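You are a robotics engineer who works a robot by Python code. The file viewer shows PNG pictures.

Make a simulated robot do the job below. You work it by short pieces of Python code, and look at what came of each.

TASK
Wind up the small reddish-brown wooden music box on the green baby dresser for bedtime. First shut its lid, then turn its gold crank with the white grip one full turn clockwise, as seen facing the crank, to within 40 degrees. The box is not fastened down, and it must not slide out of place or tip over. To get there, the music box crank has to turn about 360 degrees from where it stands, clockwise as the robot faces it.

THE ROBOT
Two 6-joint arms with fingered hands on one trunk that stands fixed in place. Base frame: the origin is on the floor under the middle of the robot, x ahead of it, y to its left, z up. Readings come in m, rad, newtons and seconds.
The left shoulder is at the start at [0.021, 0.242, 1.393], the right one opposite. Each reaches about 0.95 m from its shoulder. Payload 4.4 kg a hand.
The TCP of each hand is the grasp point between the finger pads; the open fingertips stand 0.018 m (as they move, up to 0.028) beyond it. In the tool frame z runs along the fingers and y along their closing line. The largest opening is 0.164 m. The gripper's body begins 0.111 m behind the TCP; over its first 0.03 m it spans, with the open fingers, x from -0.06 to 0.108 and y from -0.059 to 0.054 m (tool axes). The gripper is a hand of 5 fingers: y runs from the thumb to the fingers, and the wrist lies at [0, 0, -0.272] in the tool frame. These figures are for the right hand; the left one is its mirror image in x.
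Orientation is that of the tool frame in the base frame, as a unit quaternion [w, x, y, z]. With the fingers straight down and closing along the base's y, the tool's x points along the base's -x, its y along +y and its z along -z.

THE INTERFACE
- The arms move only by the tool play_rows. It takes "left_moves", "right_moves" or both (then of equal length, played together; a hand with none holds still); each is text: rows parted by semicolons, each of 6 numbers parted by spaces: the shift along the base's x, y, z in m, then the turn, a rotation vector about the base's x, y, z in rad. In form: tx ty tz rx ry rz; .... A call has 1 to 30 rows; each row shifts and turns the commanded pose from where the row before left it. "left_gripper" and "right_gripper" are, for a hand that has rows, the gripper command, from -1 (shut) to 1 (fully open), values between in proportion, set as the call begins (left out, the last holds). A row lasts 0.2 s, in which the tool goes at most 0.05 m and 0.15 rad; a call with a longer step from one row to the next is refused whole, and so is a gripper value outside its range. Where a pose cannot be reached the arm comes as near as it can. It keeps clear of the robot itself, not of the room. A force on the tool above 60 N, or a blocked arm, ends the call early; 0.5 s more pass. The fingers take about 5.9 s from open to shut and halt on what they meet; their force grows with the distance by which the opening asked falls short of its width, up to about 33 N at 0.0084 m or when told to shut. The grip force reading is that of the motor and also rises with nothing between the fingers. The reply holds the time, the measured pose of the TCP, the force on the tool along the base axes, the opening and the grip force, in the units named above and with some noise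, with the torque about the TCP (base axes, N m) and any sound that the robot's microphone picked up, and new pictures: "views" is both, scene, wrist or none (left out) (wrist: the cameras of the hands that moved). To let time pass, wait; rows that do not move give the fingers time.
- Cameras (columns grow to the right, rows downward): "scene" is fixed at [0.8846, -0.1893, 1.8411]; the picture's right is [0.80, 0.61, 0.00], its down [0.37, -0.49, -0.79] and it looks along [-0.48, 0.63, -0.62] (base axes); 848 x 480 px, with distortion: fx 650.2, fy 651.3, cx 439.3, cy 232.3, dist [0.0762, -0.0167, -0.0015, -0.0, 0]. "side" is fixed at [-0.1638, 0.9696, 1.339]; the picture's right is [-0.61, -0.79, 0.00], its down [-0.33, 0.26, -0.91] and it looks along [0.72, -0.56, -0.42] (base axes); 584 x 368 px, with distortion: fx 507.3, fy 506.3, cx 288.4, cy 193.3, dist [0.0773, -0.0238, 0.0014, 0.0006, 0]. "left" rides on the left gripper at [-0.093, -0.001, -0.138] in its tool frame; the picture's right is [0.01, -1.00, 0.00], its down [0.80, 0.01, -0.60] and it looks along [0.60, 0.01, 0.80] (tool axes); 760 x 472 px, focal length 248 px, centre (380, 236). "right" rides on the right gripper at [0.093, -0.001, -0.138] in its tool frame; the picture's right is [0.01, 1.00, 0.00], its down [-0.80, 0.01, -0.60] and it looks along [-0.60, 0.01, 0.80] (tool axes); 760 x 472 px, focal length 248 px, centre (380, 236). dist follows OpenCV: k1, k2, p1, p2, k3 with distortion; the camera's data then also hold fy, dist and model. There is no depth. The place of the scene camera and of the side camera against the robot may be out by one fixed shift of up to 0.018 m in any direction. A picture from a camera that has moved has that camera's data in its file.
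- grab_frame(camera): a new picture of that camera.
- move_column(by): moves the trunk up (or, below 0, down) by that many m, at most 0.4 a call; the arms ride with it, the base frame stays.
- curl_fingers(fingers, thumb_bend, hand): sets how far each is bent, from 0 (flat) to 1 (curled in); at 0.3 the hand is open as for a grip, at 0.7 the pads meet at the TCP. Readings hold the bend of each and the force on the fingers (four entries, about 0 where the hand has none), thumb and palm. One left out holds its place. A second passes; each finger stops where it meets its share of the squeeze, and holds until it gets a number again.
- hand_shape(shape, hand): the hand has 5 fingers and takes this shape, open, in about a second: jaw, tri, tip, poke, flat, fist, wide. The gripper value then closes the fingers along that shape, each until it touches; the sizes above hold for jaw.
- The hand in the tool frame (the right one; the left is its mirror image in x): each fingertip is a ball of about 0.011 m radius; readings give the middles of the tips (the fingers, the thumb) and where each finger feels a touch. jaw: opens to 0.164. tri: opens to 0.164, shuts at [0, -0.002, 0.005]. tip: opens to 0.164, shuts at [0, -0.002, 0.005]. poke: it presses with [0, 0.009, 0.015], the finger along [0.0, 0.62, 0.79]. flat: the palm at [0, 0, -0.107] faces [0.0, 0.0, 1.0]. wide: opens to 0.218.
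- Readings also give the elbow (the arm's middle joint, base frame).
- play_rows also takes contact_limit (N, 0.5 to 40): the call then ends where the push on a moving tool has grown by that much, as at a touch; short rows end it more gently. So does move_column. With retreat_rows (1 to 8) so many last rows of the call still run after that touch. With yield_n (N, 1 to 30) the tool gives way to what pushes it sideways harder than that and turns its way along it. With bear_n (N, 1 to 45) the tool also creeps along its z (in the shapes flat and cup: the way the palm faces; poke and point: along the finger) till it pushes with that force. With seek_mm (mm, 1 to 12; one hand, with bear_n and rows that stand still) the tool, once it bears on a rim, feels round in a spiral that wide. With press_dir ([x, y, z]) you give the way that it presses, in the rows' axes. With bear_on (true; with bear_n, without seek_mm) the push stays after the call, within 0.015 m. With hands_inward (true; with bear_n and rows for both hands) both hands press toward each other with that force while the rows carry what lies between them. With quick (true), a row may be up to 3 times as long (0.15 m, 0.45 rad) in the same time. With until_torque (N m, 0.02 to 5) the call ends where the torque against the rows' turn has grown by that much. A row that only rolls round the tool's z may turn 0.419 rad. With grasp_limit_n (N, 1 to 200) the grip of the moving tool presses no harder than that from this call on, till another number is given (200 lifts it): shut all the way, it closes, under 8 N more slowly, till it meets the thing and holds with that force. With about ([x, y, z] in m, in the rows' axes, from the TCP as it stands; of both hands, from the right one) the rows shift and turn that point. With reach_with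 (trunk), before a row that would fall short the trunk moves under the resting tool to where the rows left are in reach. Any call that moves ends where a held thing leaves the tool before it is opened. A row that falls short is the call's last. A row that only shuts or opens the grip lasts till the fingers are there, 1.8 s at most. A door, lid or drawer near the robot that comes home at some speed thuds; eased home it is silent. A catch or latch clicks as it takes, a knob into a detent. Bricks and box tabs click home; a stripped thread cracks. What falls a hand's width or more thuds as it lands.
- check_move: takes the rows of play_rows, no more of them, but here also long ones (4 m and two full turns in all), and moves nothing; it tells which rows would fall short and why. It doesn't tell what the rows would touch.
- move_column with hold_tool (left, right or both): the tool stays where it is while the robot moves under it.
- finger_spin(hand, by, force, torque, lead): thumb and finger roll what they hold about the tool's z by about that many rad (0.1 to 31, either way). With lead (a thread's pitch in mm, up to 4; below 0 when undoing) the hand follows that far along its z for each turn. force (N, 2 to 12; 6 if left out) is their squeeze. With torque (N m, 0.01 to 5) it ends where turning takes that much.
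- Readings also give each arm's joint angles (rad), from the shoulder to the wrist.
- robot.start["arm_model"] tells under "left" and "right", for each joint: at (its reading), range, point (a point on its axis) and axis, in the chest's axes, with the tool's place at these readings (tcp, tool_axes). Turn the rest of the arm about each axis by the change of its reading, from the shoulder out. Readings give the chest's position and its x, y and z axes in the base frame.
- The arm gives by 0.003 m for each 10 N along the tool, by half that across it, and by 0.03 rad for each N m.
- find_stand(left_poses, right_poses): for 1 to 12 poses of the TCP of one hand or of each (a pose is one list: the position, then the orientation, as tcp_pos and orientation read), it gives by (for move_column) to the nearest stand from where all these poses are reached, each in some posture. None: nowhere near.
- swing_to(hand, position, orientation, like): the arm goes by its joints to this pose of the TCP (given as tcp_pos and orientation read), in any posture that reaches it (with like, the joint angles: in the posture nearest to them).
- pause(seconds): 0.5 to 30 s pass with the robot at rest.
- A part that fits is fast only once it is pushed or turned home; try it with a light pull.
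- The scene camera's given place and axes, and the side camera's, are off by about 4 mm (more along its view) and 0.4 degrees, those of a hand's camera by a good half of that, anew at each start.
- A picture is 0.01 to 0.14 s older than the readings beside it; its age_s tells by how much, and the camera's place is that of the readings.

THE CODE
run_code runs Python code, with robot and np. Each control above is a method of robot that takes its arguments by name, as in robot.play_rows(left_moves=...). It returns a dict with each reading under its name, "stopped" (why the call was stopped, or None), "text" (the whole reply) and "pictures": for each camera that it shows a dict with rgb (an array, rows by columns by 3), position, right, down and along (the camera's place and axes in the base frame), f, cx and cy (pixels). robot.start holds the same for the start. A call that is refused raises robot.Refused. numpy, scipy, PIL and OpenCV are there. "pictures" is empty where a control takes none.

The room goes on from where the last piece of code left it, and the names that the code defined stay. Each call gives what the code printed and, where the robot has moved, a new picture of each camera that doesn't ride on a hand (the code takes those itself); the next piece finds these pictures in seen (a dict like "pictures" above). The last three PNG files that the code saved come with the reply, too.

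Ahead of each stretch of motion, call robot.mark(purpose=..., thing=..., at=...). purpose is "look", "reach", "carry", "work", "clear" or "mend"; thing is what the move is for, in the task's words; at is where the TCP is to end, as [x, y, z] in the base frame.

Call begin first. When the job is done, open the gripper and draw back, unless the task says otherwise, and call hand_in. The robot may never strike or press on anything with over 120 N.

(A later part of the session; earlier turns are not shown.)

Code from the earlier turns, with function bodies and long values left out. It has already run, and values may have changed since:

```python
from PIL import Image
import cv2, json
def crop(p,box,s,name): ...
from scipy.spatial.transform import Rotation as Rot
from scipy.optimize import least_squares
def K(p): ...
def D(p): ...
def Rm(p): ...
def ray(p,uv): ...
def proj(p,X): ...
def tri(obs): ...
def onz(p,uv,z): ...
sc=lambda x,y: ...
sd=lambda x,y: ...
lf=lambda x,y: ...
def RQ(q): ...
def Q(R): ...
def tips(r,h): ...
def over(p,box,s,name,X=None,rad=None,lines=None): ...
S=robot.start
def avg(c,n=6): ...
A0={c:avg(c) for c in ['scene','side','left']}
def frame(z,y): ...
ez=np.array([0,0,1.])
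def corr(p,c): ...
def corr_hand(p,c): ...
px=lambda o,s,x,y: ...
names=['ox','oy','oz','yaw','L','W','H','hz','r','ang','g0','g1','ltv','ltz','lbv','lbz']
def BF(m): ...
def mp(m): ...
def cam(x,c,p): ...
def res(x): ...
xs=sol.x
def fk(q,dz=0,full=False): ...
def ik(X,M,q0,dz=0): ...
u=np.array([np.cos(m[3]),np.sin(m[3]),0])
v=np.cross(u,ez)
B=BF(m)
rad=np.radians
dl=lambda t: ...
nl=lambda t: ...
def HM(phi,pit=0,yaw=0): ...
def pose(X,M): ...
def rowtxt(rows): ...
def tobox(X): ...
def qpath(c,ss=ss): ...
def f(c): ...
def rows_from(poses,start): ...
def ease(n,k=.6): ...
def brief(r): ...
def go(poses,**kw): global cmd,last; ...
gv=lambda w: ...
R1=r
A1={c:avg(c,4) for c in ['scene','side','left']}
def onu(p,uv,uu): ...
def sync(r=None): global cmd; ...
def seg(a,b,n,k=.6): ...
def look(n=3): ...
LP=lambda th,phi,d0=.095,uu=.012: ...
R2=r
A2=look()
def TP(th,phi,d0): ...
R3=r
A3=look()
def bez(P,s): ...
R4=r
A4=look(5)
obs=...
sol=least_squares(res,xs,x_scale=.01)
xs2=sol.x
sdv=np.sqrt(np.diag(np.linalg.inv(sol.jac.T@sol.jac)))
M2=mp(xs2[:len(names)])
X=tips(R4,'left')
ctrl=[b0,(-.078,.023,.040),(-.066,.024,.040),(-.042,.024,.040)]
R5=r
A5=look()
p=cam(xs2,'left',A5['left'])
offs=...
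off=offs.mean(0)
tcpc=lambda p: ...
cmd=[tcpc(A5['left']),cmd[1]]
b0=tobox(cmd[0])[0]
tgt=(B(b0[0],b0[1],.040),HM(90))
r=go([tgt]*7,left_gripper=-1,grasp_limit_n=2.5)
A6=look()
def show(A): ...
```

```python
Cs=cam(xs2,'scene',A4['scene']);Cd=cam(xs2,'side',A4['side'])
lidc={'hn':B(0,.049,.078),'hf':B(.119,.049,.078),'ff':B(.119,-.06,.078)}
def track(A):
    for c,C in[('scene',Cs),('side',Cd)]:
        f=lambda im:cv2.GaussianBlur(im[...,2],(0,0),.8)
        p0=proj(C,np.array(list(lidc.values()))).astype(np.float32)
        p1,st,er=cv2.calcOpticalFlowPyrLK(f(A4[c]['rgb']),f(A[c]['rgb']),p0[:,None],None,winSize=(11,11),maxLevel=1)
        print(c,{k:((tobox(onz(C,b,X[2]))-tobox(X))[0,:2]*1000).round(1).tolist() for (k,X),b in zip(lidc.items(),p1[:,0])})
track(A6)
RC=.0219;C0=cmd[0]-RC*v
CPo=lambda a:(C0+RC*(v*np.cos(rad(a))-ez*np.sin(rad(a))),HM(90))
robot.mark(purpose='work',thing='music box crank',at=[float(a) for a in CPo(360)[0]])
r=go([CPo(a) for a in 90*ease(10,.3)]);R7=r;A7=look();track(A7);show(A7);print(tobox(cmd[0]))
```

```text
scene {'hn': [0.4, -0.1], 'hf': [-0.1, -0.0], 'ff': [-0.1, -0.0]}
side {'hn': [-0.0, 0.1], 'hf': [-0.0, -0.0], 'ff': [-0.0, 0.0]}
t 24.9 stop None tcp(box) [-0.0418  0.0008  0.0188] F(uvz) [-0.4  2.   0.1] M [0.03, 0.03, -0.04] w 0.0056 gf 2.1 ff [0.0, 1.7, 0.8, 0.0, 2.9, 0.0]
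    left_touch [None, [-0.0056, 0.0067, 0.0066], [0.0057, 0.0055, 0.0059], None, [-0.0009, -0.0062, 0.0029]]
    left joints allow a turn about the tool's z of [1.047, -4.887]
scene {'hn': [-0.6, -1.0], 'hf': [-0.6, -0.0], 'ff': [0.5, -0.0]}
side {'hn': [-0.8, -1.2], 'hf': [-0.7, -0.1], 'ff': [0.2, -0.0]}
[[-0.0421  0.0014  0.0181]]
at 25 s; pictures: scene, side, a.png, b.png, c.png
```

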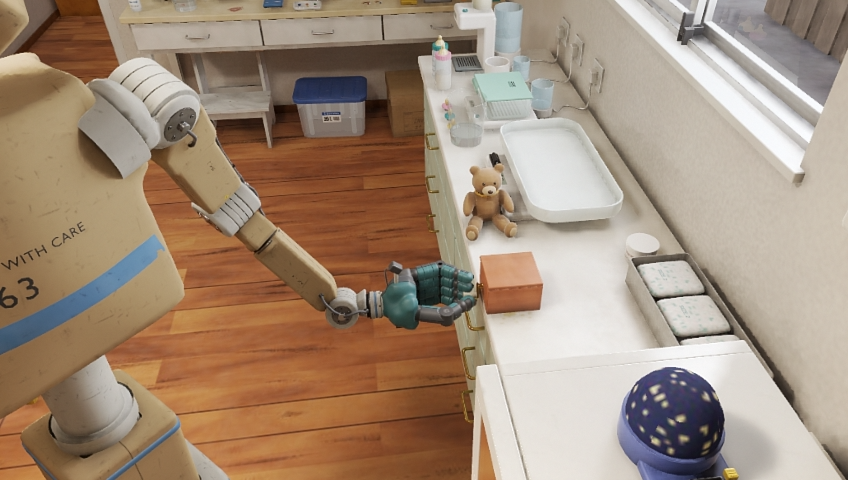

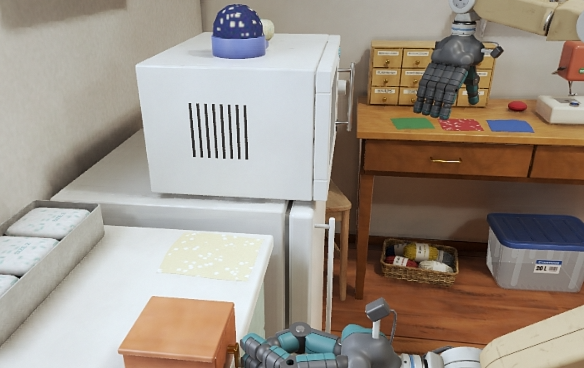

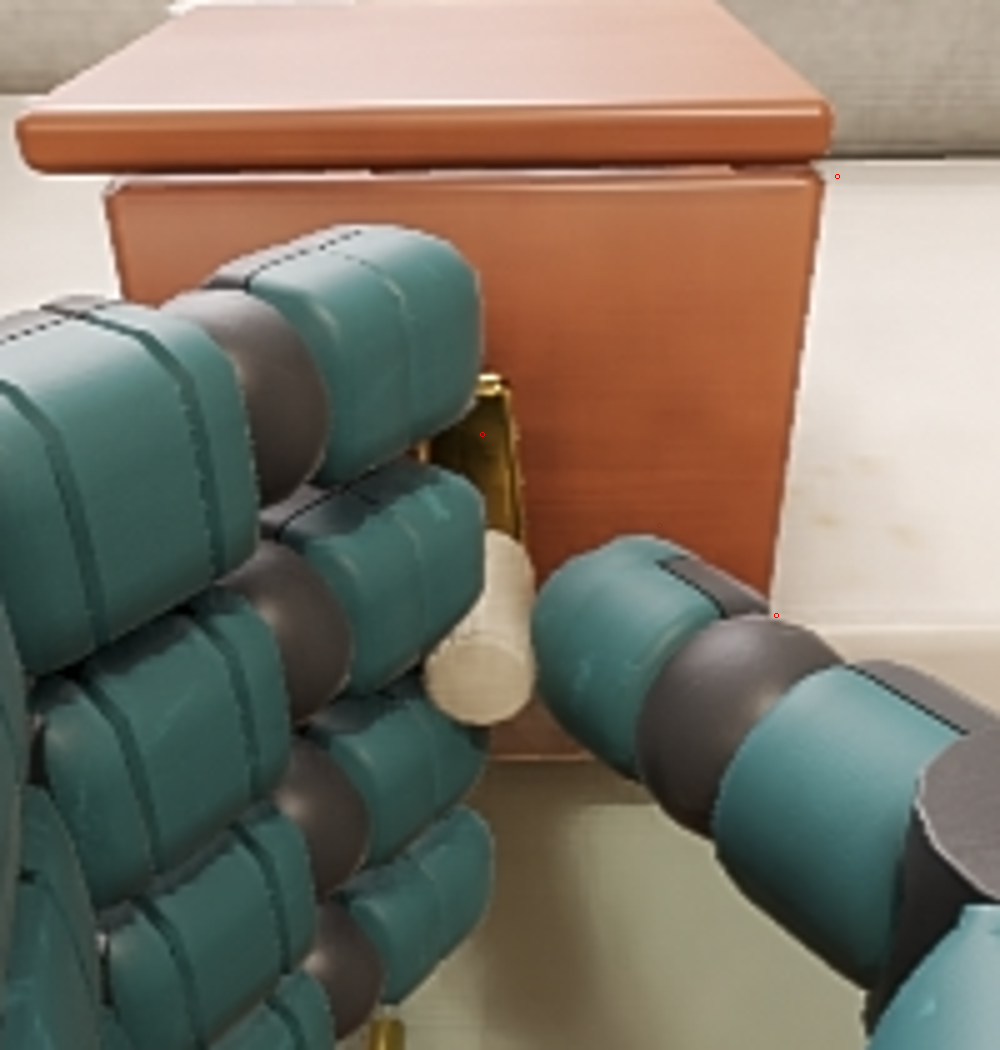

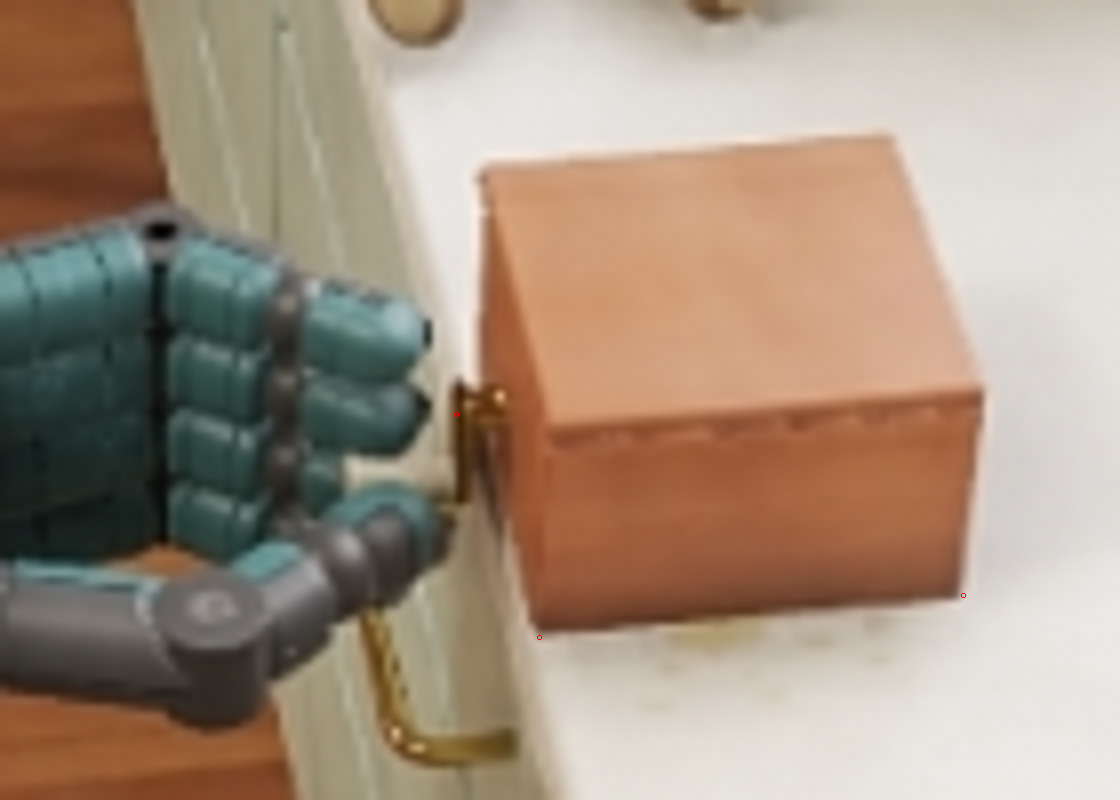

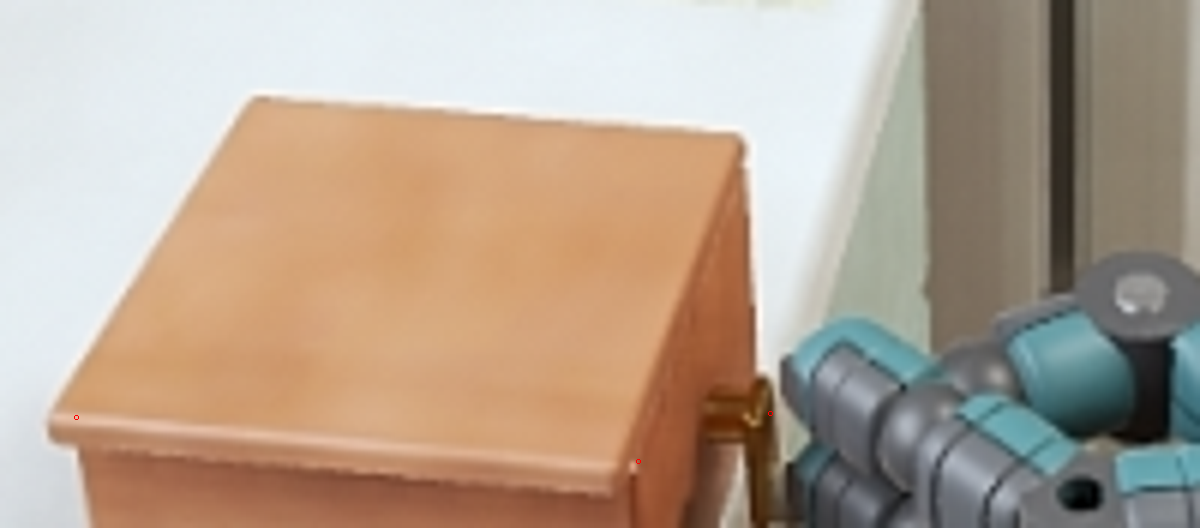

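```python
C0=C0-.0005*ez
r=go([CPo(a) for a in 90+60*ease(10,.2)]);R8=r;A8=look();track(A8);show(A8);print(tobox(cmd[0]))
```

```text
t 27.9 stop None tcp(box) [-0.0406 -0.018   0.029 ] F(uvz) [-1.1  0.7  0.8] M [-0.05, 0.03, 0.01] w 0.0056 gf 2.8 ff [0.1, 0.3, 3.2, 0.1, 2.5, 0.0]
    left_touch [None, None, [0.0075, 0.006, 0.0059], None, [0.0006, -0.0054, 0.0032]]
    left joints allow a turn about the tool's z of [1.047, -4.887]
scene {'hn': [0.4, -16.2], 'hf': [-2.3, -0.9], 'ff': [6.3, 0.1]}
side {'hn': [0.7, -3.3], 'hf': [-1.4, -1.4], 'ff': [7.2, -0.5]}
[[-0.0421 -0.0176  0.0286]]
at 28 s; pictures: scene, side, a.png, b.png, c.png
```

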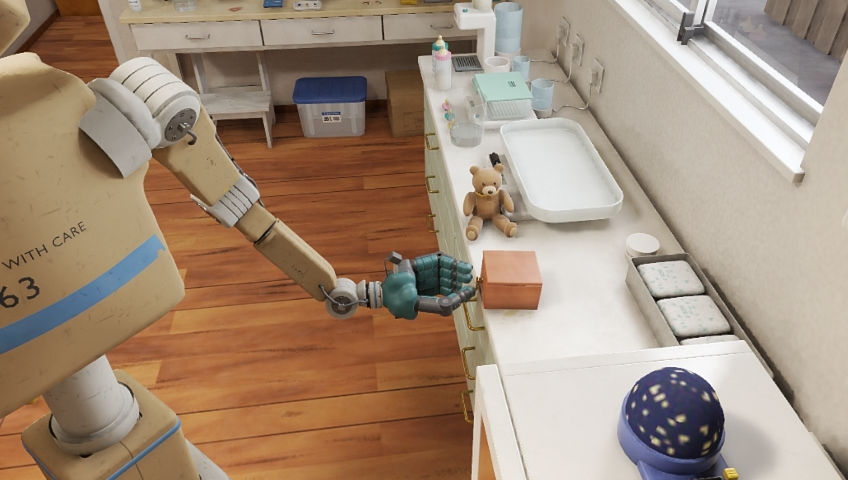

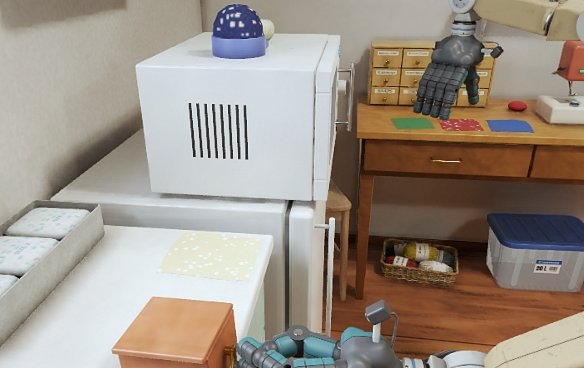

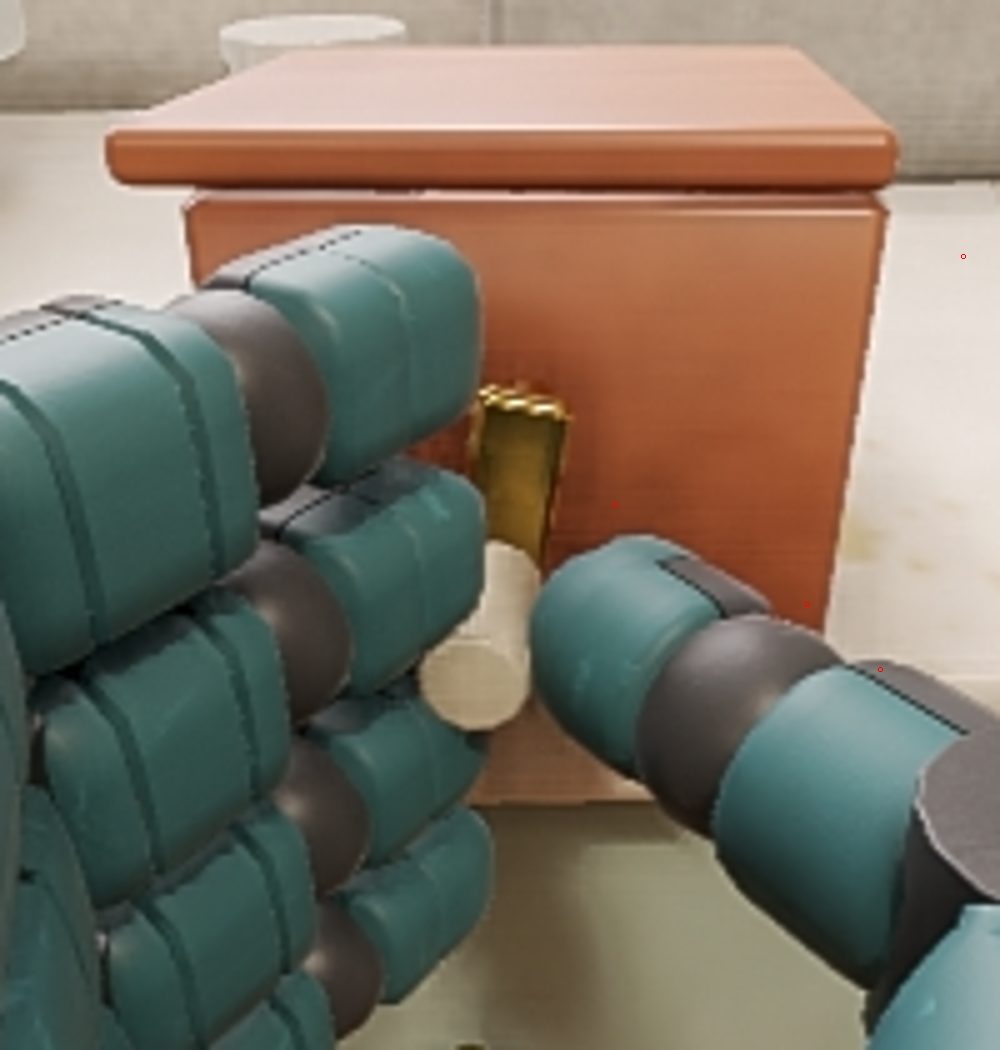

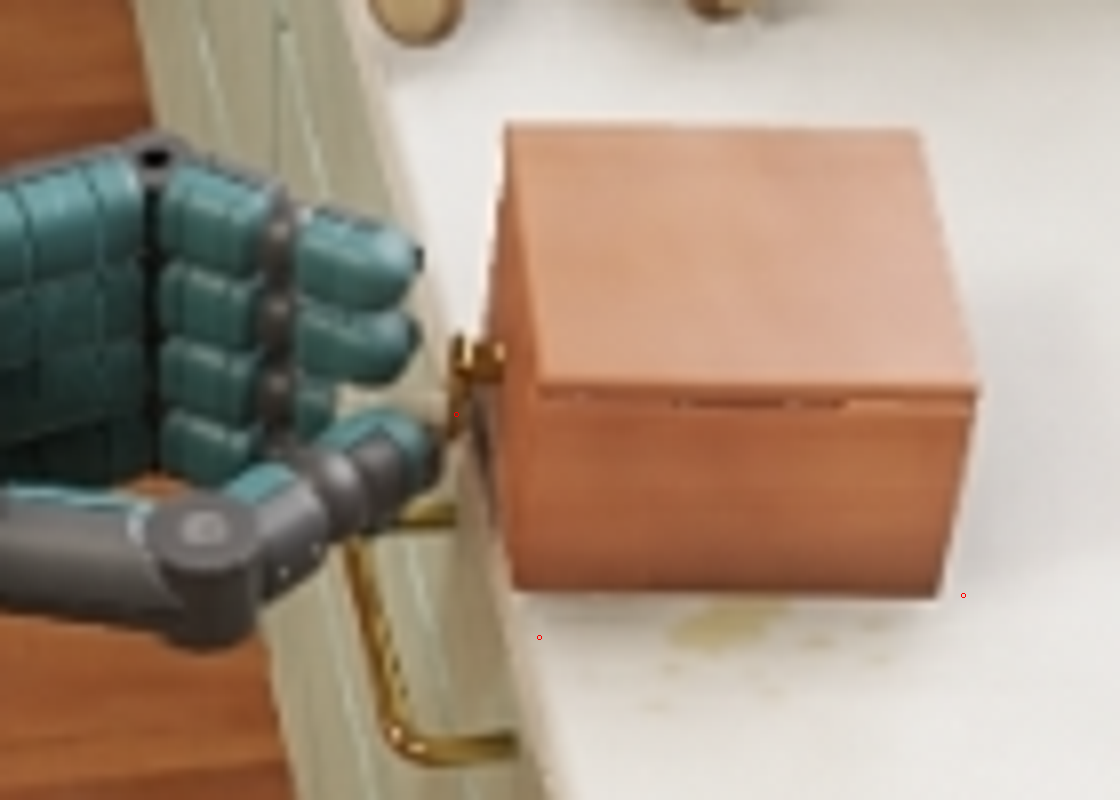

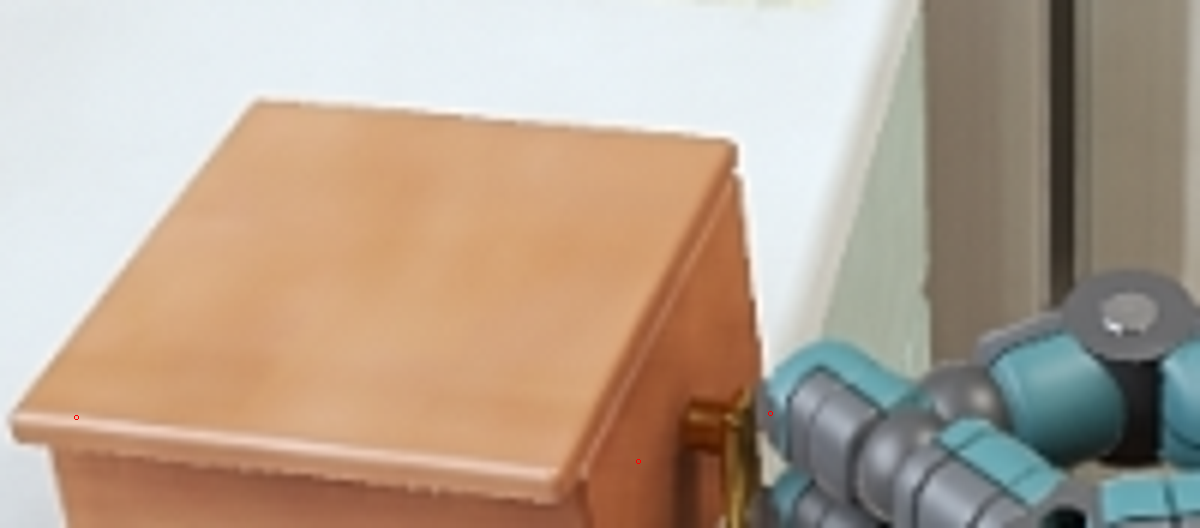

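```python
r=robot.pause(seconds=2.0);brief(r);print(r['text']);last=r
A8b=look(6);track(A8b)
ims=[]
for A in [A5,A6,A7,A8b]:
    im=Image.fromarray(A['left']['rgb']).crop((356,205,392,241)).resize((540,540),Image.LANCZOS);ims.append(np.array(im))
Image.fromarray(np.vstack([np.hstack(ims[:2]),np.hstack(ims[2:])])).save('a.png')
over(cam(xs2,'left',A8b['left']),(280,90,480,300),5,'b.png')
```

```text
t 29.9 stop None tcp(box) [-0.0405 -0.0179  0.0292] F(uvz) [0.5 0.1 0.2] M [-0.07, 0.03, 0.03] w 0.0056 gf 2.0 ff [0.1, 0.3, 3.4, 0.0, 2.3, 0.1]
    left_mean force [0.06, -0.16, -0.08]
    left_touch [None, None, [0.0068, 0.0054, 0.0052], None, [-0.0003, -0.006, 0.004]]
    right_mean force [0.08, 0.06, 0.03]
clock: 29.9
left_tcp_pos: [0.272, 0.6923, 0.8484]
left_orientation: [0.655, -0.268, 0.652, 0.271]
left_wrist_force: [0.4, 0.3, 0.2]
left_mean force: [0.06, -0.16, -0.08]
left_moment: [-0.07, 0.03, 0.03]
left_grip_width: 0.0056
left_grasp_force: 2.0
left_shape: tri
left_bend: [0.7, 0.68]
left_finger forces: [0.1, 0.3, 3.4, 0.0, 2.3, 0.1]
left_fingertips: [[-0.0431, 0.0121, 0.0061], [-0.0131, 0.012, 0.0055], [0.0143, 0.0118, 0.0064], [0.043, 0.0115, 0.0063], [0.0001, -0.018, 0.0031]]
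left_touch: [-, -, [0.0068, 0.0054, 0.0052], -, [-0.0003, -0.006, 0.004]]
left_joint angles: [-0.443, 0.463, 0.0, 1.14, -2.002, -0.86, -1.906]
left_elbow: [-0.1105, 0.3924, 1.0958]
right_tcp_pos: [0.661, -0.2417, 0.9606]
right_orientation: [-0.001, 0.0, 1.0, -0.001]
right_wrist_force: [-0.1, -0.1, -0.5]
right_mean force: [0.08, 0.06, 0.03]
right_moment: [0.0, 0.02, 0.0]
right_grip_width: 0.1634
right_grasp_force: 0.0
right_shape: jaw
right_bend: [0.3, 0.3]
right_finger forces: [0.0, 0.0, 0.0, 0.0, 0.1, 0.1]
right_fingertips: [[0.043, 0.0932, 0.0065], [0.014, 0.0926, 0.0071], [-0.0139, 0.093, 0.007], [-0.0426, 0.093, 0.0059], [-0.0001, -0.0958, 0.0043]]
right_joint angles: [0.899, 0.223, 0.0, 0.883, 0.255, -1.754, -1.461]
right_elbow: [0.3326, -0.2717, 1.2072]
trunk travel left (down, up): [-0.645, 0.097]
chest position: [0.0058, 0.003, 1.3918]
chest axes: [[1.0, 0.0, -0.0064], [0.0, 1.0, -0.0023], [0.0064, 0.0023, 1.0]]
scene {'hn': [0.5, -16.8], 'hf': [-2.2, -0.8], 'ff': [6.4, 0.4]}
side {'hn': [0.8, -3.0], 'hf': [-1.3, -1.4], 'ff': [7.4, -0.5]}
at 30 s; pictures: scene, side, a.png, b.png
```

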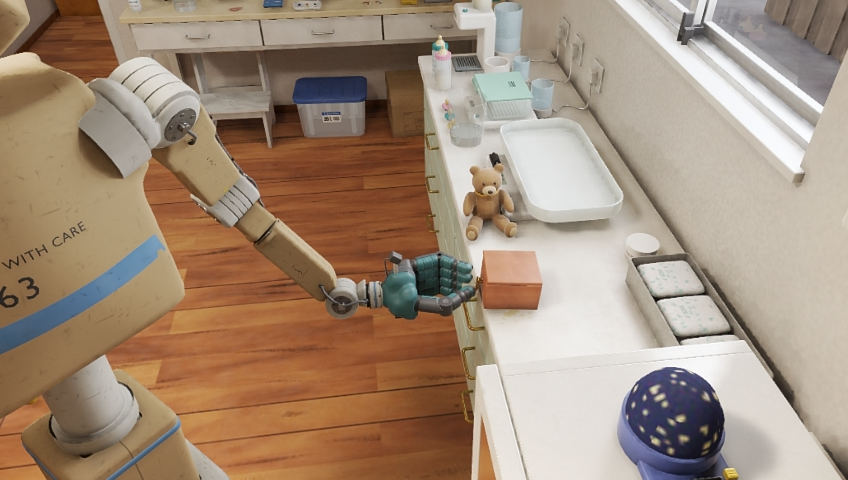

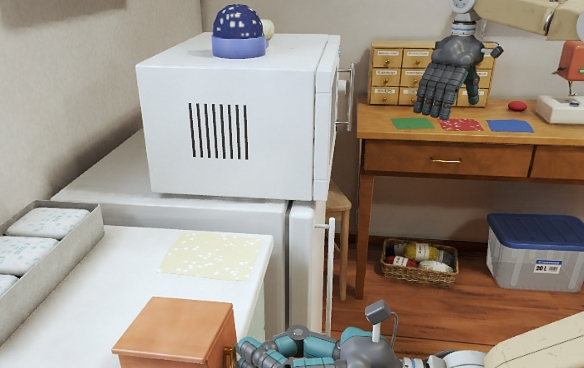

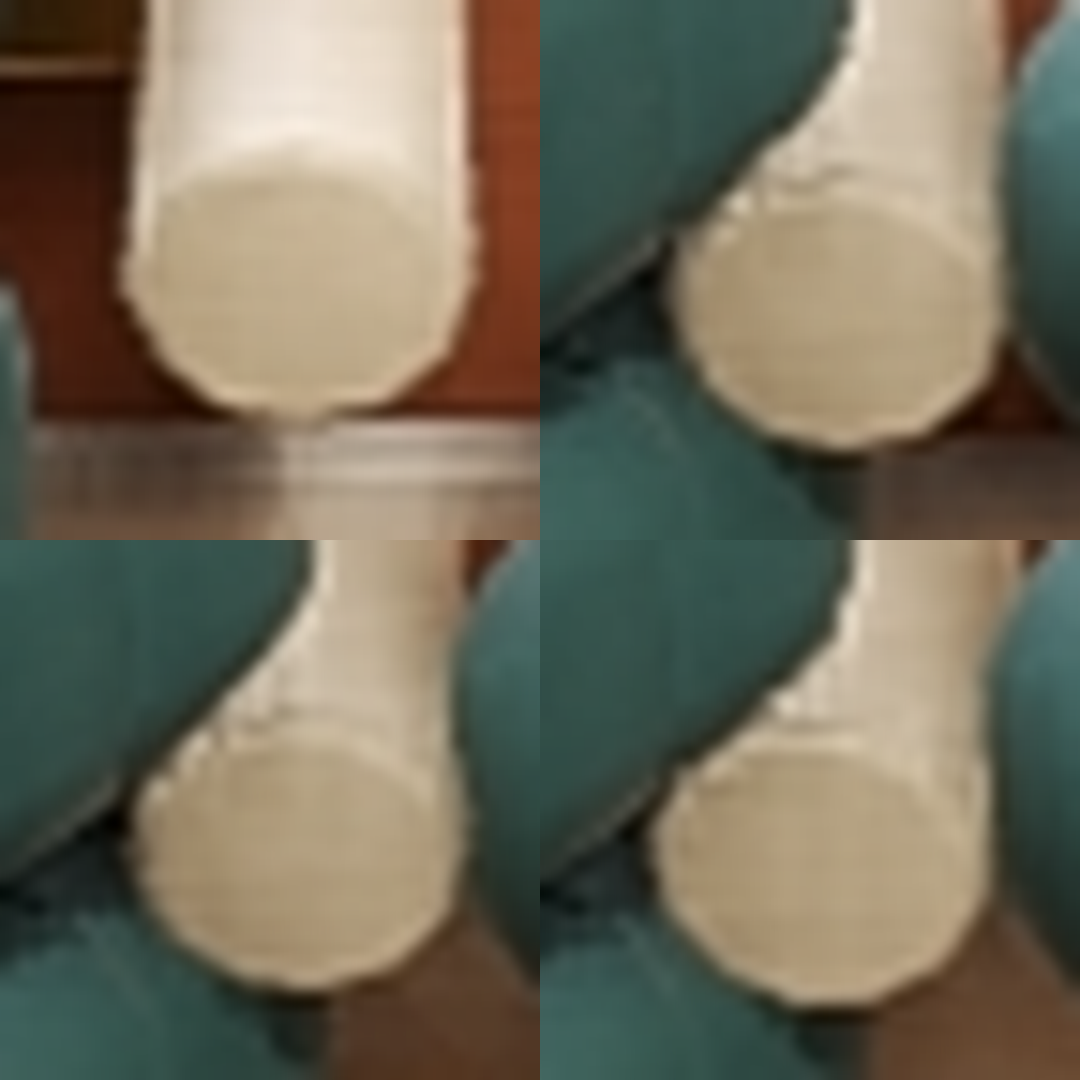

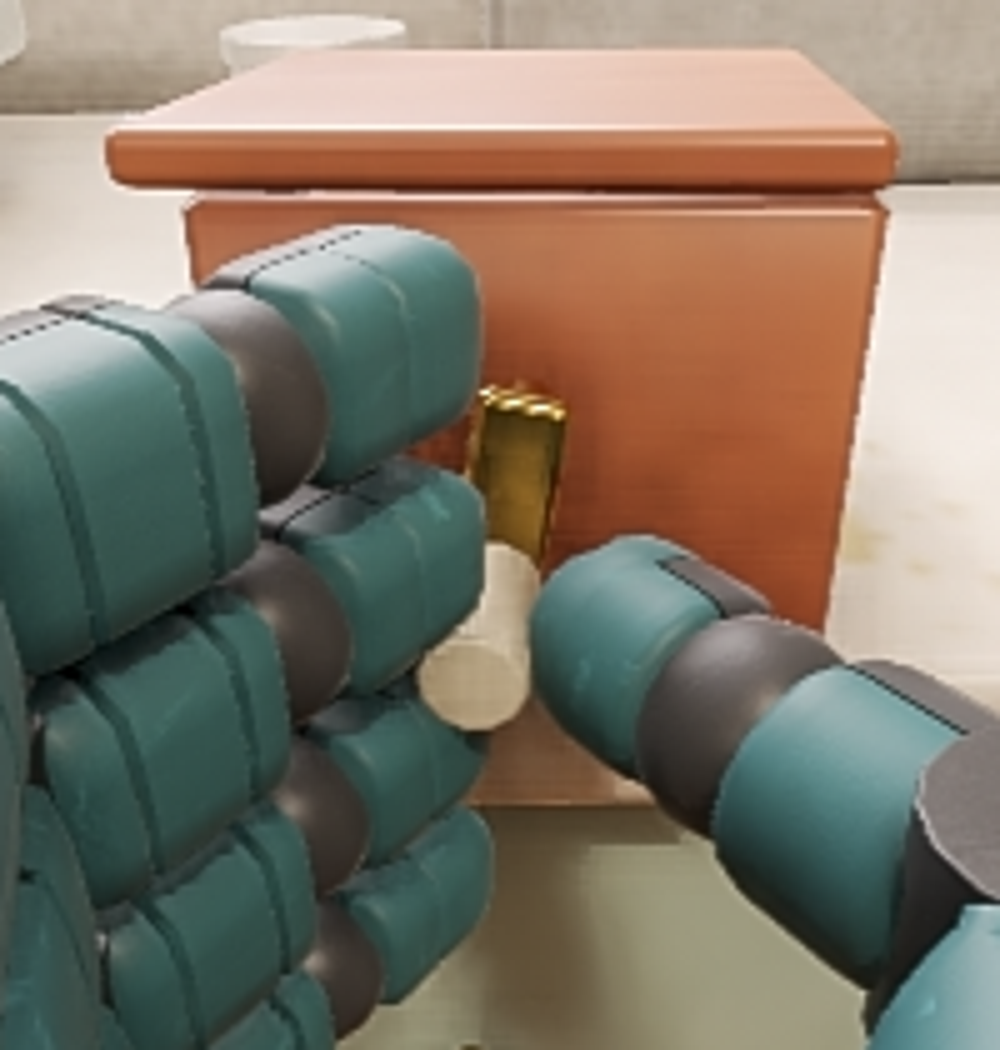

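```python
from scipy.ndimage import map_coordinates
import itertools
def facets(A,cen):
    p=cam(xs2,'left',A['left']);im=p['rgb'].astype(float);g=np.minimum(im[...,0],im[...,1])
    c=onu(p,cen,-.0457);out=[]
    angs=np.arange(25,185,3.)
    for a in angs:
        rs=np.linspace(.0055,.0105,51);Pp=c+np.outer(rs,v*np.cos(rad(a))-ez*np.sin(rad(a)));uv=proj(p,Pp)
        val=map_coordinates(g,[uv[:,1],uv[:,0]],order=3);gr=-np.gradient(val);i=np.argmax(gr);w=np.clip(gr-gr[i]*.5,0,None);out.append((w@rs)/w.sum())
    out=np.array(out)*1000;t=rad(angs);resu=[]
    for n in [8,10,12,14,16,20]:
        Bm=np.c_[np.ones_like(t),np.cos(t),np.sin(t),np.cos(2*t),np.sin(2*t),np.cos(n*t),np.sin(n*t)];k=np.linalg.lstsq(Bm,out,rcond=None)[0]
        resu.append((n,round(float(np.hypot(*k[-2:])),3),round(float(np.degrees(np.arctan2(k[-1],k[-2]))/n),1)))
    return resu
for A,xy in [(A5,(300,280)),(A6,(298,312)),(A7,(298,315)),(A8,(282,330)),(A8b,(282,330))]:
    print(facets(A,px((356,205),15,*xy)))
over(A8b['scene'],(465,240,555,320),12,'a.png');over(A4['scene'],(465,240,555,320),12,'b.png')
Image.fromarray(np.vstack([np.array(over(A['side'],(105,288,255,368),8,None)) for A in[A4,A8b]])).save('c.png')
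```

```text
[(8, 0.067, 4.1), (10, 0.039, -14.8), (12, 0.133, 0.3), (14, 0.069, -11.9), (16, 0.01, -4.6), (20, 0.043, -0.1)]
[(8, 0.053, 2.9), (10, 0.057, -15.4), (12, 0.076, -1.7), (14, 0.081, 12.7), (16, 0.014, -10.3), (20, 0.006, 7.7)]
[(8, 0.008, 21.8), (10, 0.066, 17.8), (12, 0.048, -4.8), (14, 0.068, 9.5), (16, 0.017, 6.2), (20, 0.018, 7.8)]
[(8, 0.064, -6.8), (10, 0.052, -13.2), (12, 0.081, 13.3), (14, 0.026, -5.6), (16, 0.014, 9.0), (20, 0.011, 8.2)]
[(8, 0.071, -8.5), (10, 0.04, -15.6), (12, 0.096, 13.5), (14, 0.022, -4.0), (16, 0.038, 9.6), (20, 0.023, 7.8)]
at 30 s; pictures: a.png, b.png, c.png
```

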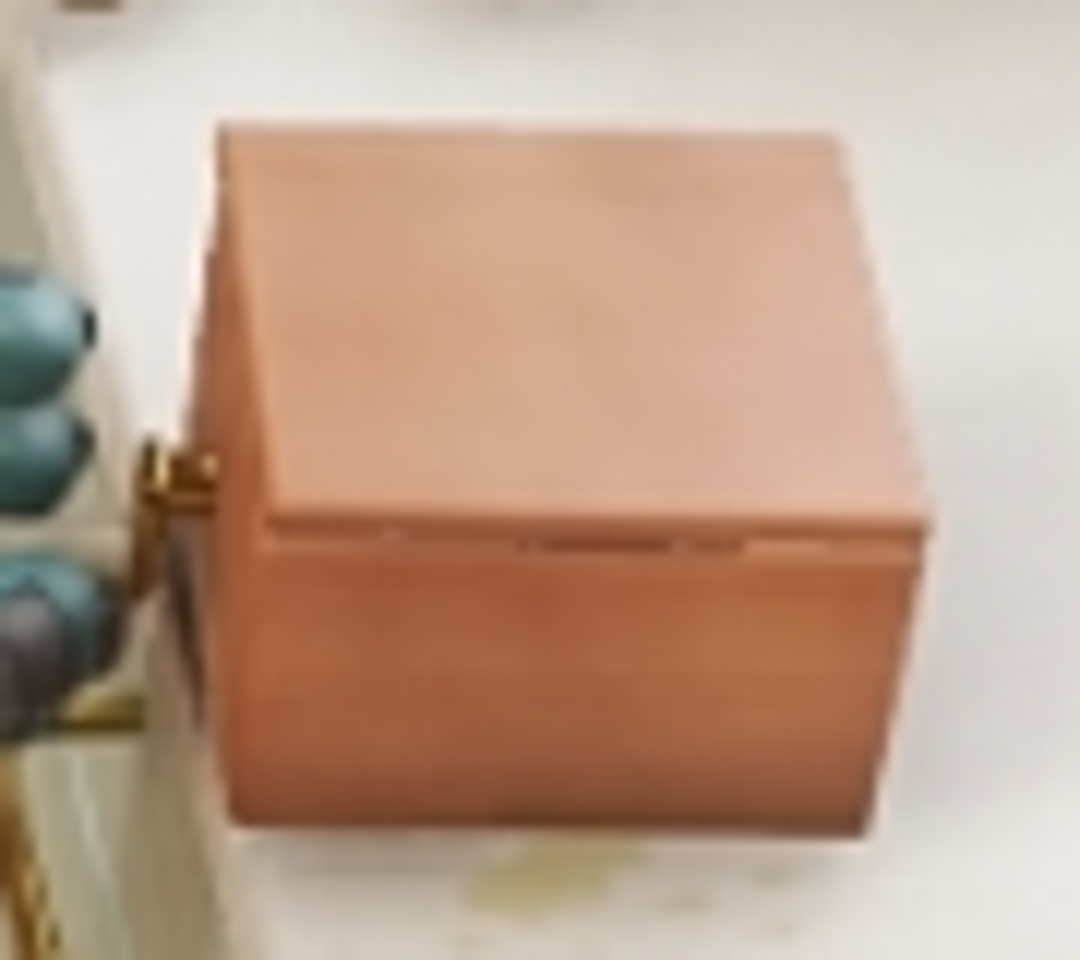

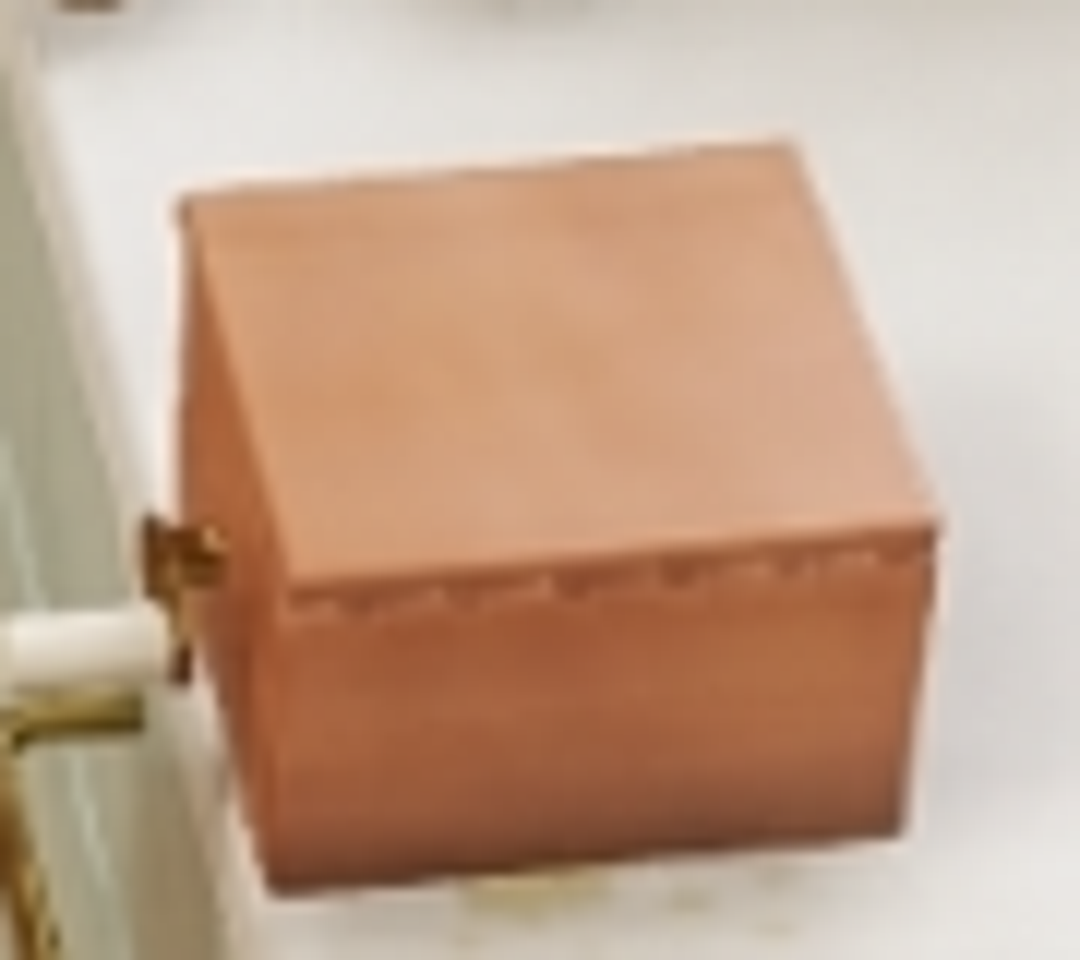

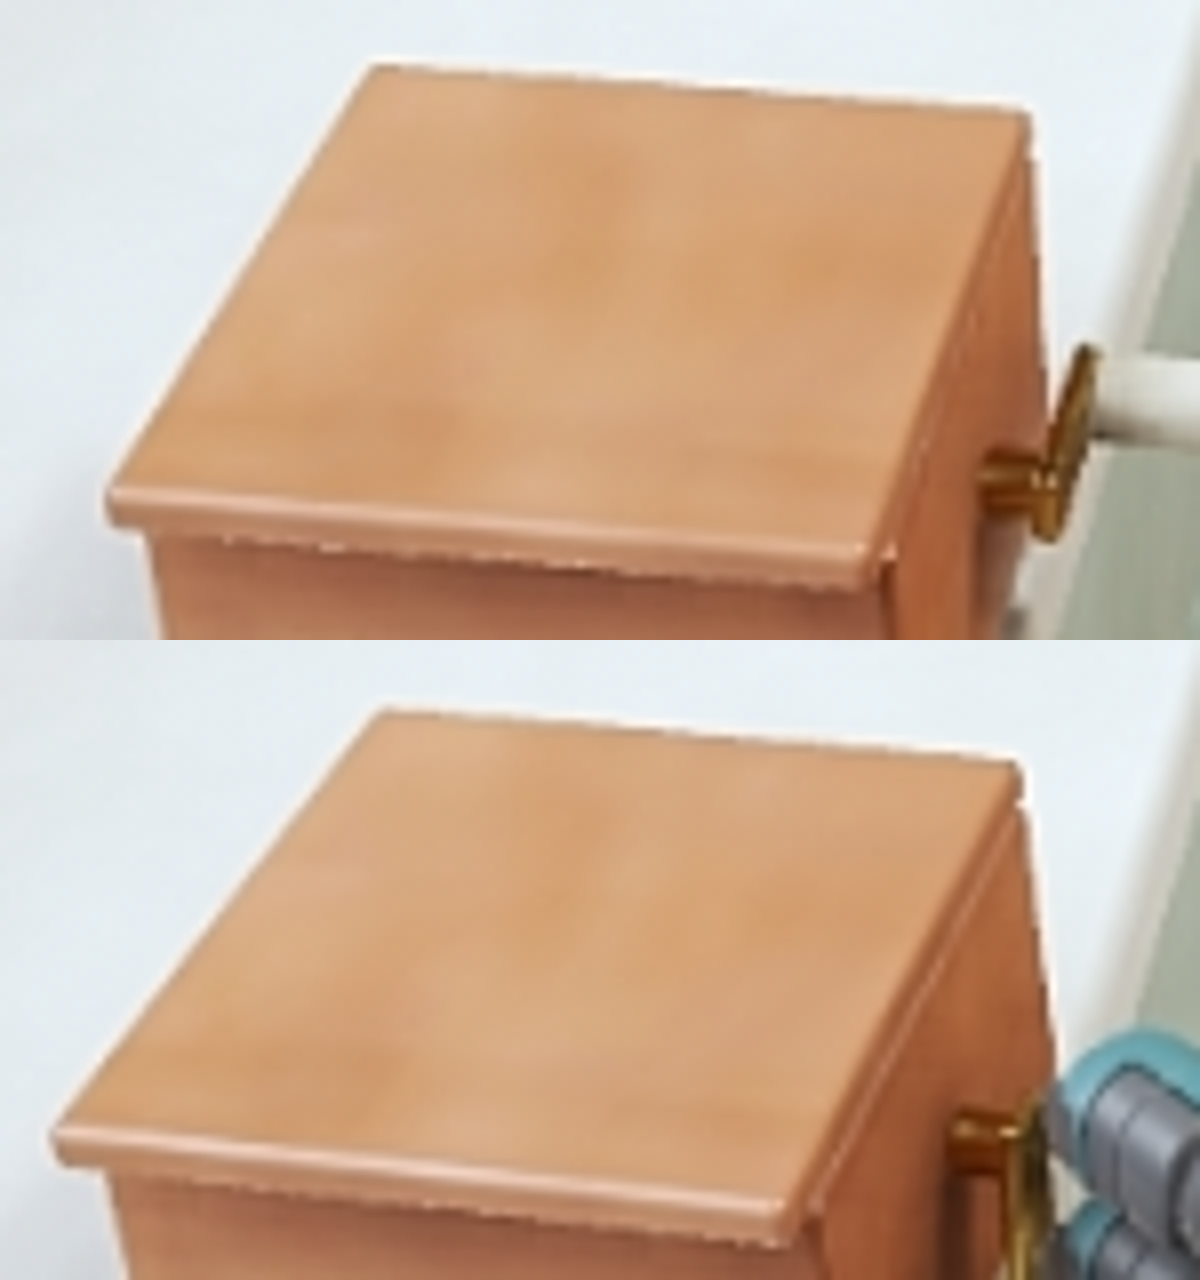

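```python
Lb=.1187;zt=.078
E={'scene':[((0,-.06,zt),(Lb,-.06,zt)),((Lb,-.06,zt),(Lb,.049,zt)),((Lb,.049,.068),(Lb,.049,0)),((Lb,.049,0),(0,.049,0)),((0,-.049,.065),(0,-.049,.02))],
   'side':[((0,.049,zt),(Lb,.049,zt)),((Lb,.049,zt),(Lb,-.06,zt)),((0,.049,.068),(0,.049,.03))]}
ctr=np.array([Lb/2,0,0]);UVZ=np.array([u,v,ez])
def place(P,x):
    return B(*ctr)+x[:3]@UVZ+Rot.from_rotvec(x[3:]@UVZ).apply((np.atleast_2d(P)-ctr)@UVZ)
def edges(A,x,R_=3):
    out=[]
    for c,C in[('scene',Cs),('side',Cd)]:
        im=A[c]['rgb'][...,2].astype(float);cc=proj(C,place([Lb/2,0,.05],x))[0]
        for a,b in E[c]:
            Ps=np.array([np.array(a)+(np.array(b)-a)*s for s in np.linspace(.15,.85,14)]);uv=proj(C,place(Ps,x));t=uv[-1]-uv[0];t/=np.linalg.norm(t);n=np.array([-t[1],t[0]])
            if n@(uv.mean(0)-cc)<0:n=-n
            for Pp,w in zip(Ps,uv):
                ds=np.arange(-R_,R_+.01,.1);q=w+np.outer(ds,n);g=np.gradient(map_coordinates(im,[q[:,1],q[:,0]],order=1));ww=np.clip(g-.4*g.max(),0,None)
                out.append((C,Pp,w+n*(ww@ds/(ww.sum()+1e-9)),n))
    return out
def eres(ed,x): return np.array([(proj(C,place(Pp,x))[0]-w)@n for C,Pp,w,n in ed])
bias=eres(edges(A4,np.zeros(6)),np.zeros(6))
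def boxpose(A,x=np.zeros(6)):
    for R_ in[7,4,3]:
        ed=edges(A,x,R_);s=least_squares(lambda z:eres(ed,z)-bias,x,loss='soft_l1',f_scale=.3,x_scale=[.001]*3+[.01]*3);x=s.x
    print('box centre mm',(x[:3]*1000).round(1),'roll,pitch,yaw deg',np.degrees(x[3:]).round(1),'hub',(tobox(place([-.036,0,.04],x))[0]*1000).round(1),'rms',round(np.std(s.fun),2));return x
x6=boxpose(A6);x7=boxpose(A7);x8=boxpose(A8b)
gp=np.array([0.0005,.0015,.005])
def GP(G,psi): 
    M=HM(90+psi);return (G-M@gp,M)
G8=cmd[0]+cmd[1]@gp;print(tobox(G8))
hubp=B(-.037,0,.04);GA=lambda a:hubp+RC*(v*np.cos(rad(a))-ez*np.sin(rad(a)))
test=[GP(G8,47)]+[GP(G8,p) for p in np.linspace(47,-170,6)[1:]]+[GP(GA(150+d),-170+d) for d in np.linspace(0,210,10)[1:]]
print(robot.check_move(left_moves=rowtxt(rows_from(test,cmd)))['text'])
print('handle',tobox(tri([(Cs,px((455,268),20,205,660)),(cam(xs2,'left',A0['left']),px((280,135),20,255,905))])[0]))
```

```text
box centre mm [ 0. -0. -0.] roll,pitch,yaw deg [0. 0. 0.] hub [-36.   0.  40.] rms 0.02
box centre mm [-0.  -0.6  0. ] roll,pitch,yaw deg [ 0.1  0.1 -0.5] hub [-36.1  -1.4  39.9] rms 0.14
box centre mm [-1.3 -6.5  3.5] roll,pitch,yaw deg [ 0.4 -3.5 -5.2] hub [-34.3 -14.8  49.3] rms 0.16
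[[-0.0371 -0.0191  0.0281]]
every row is in reach
left fingertips at the last pose, as now bent (base frame): [[0.318, 0.653, 0.9], [0.304, 0.667, 0.878], [0.292, 0.68, 0.856], [0.279, 0.693, 0.834], [0.312, 0.655, 0.848]]
handle [[-0.0193 -0.1215 -0.1201]]
at 30 s; pictures: scene, side
```

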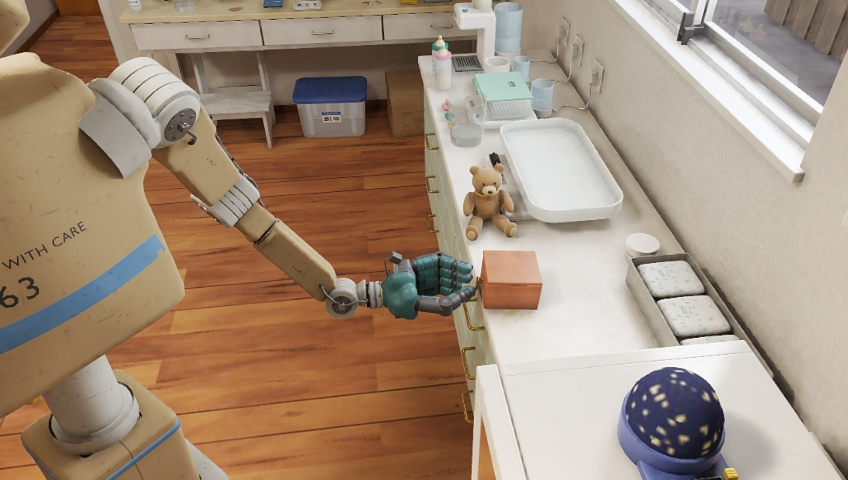

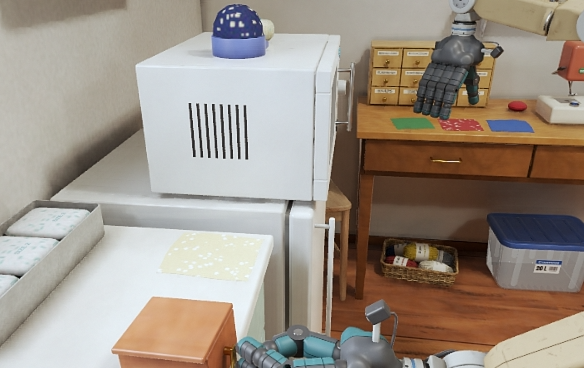

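```python
G9=G8+.001*v+.0006*ez
robot.mark(purpose='mend',thing='music box, set back flat by rolling its crank on',at=[float(a) for a in GP(G9,46)[0]])
r=go([GP(G8+(G9-G8)*s,46*s) for s in ease(10,.4)]);R9=r;A9=look();x9=boxpose(A9);show(A9)
```

```text
t 32.4 stop None tcp(box) [-0.0418 -0.0166  0.0295] F(uvz) [-0.6 -1.1 -0.2] M [0.01, 0.0, 0.05] w 0.006 gf 2.9 ff [0.1, 0.4, 2.4, 0.1, 2.5, 0.0]
    left_touch [None, [-0.0053, 0.006, 0.0057], [0.0071, 0.0061, 0.0056], None, [0.0004, -0.0061, 0.0029]]
    left joints allow a turn about the tool's z of [0.175, -5.585]
box centre mm [-0.5  1.  -0. ] roll,pitch,yaw deg [-0.2  0.   0.1] hub [-36.5   1.   39.9] rms 0.17
at 32 s; pictures: scene, side, a.png, b.png, c.png
```

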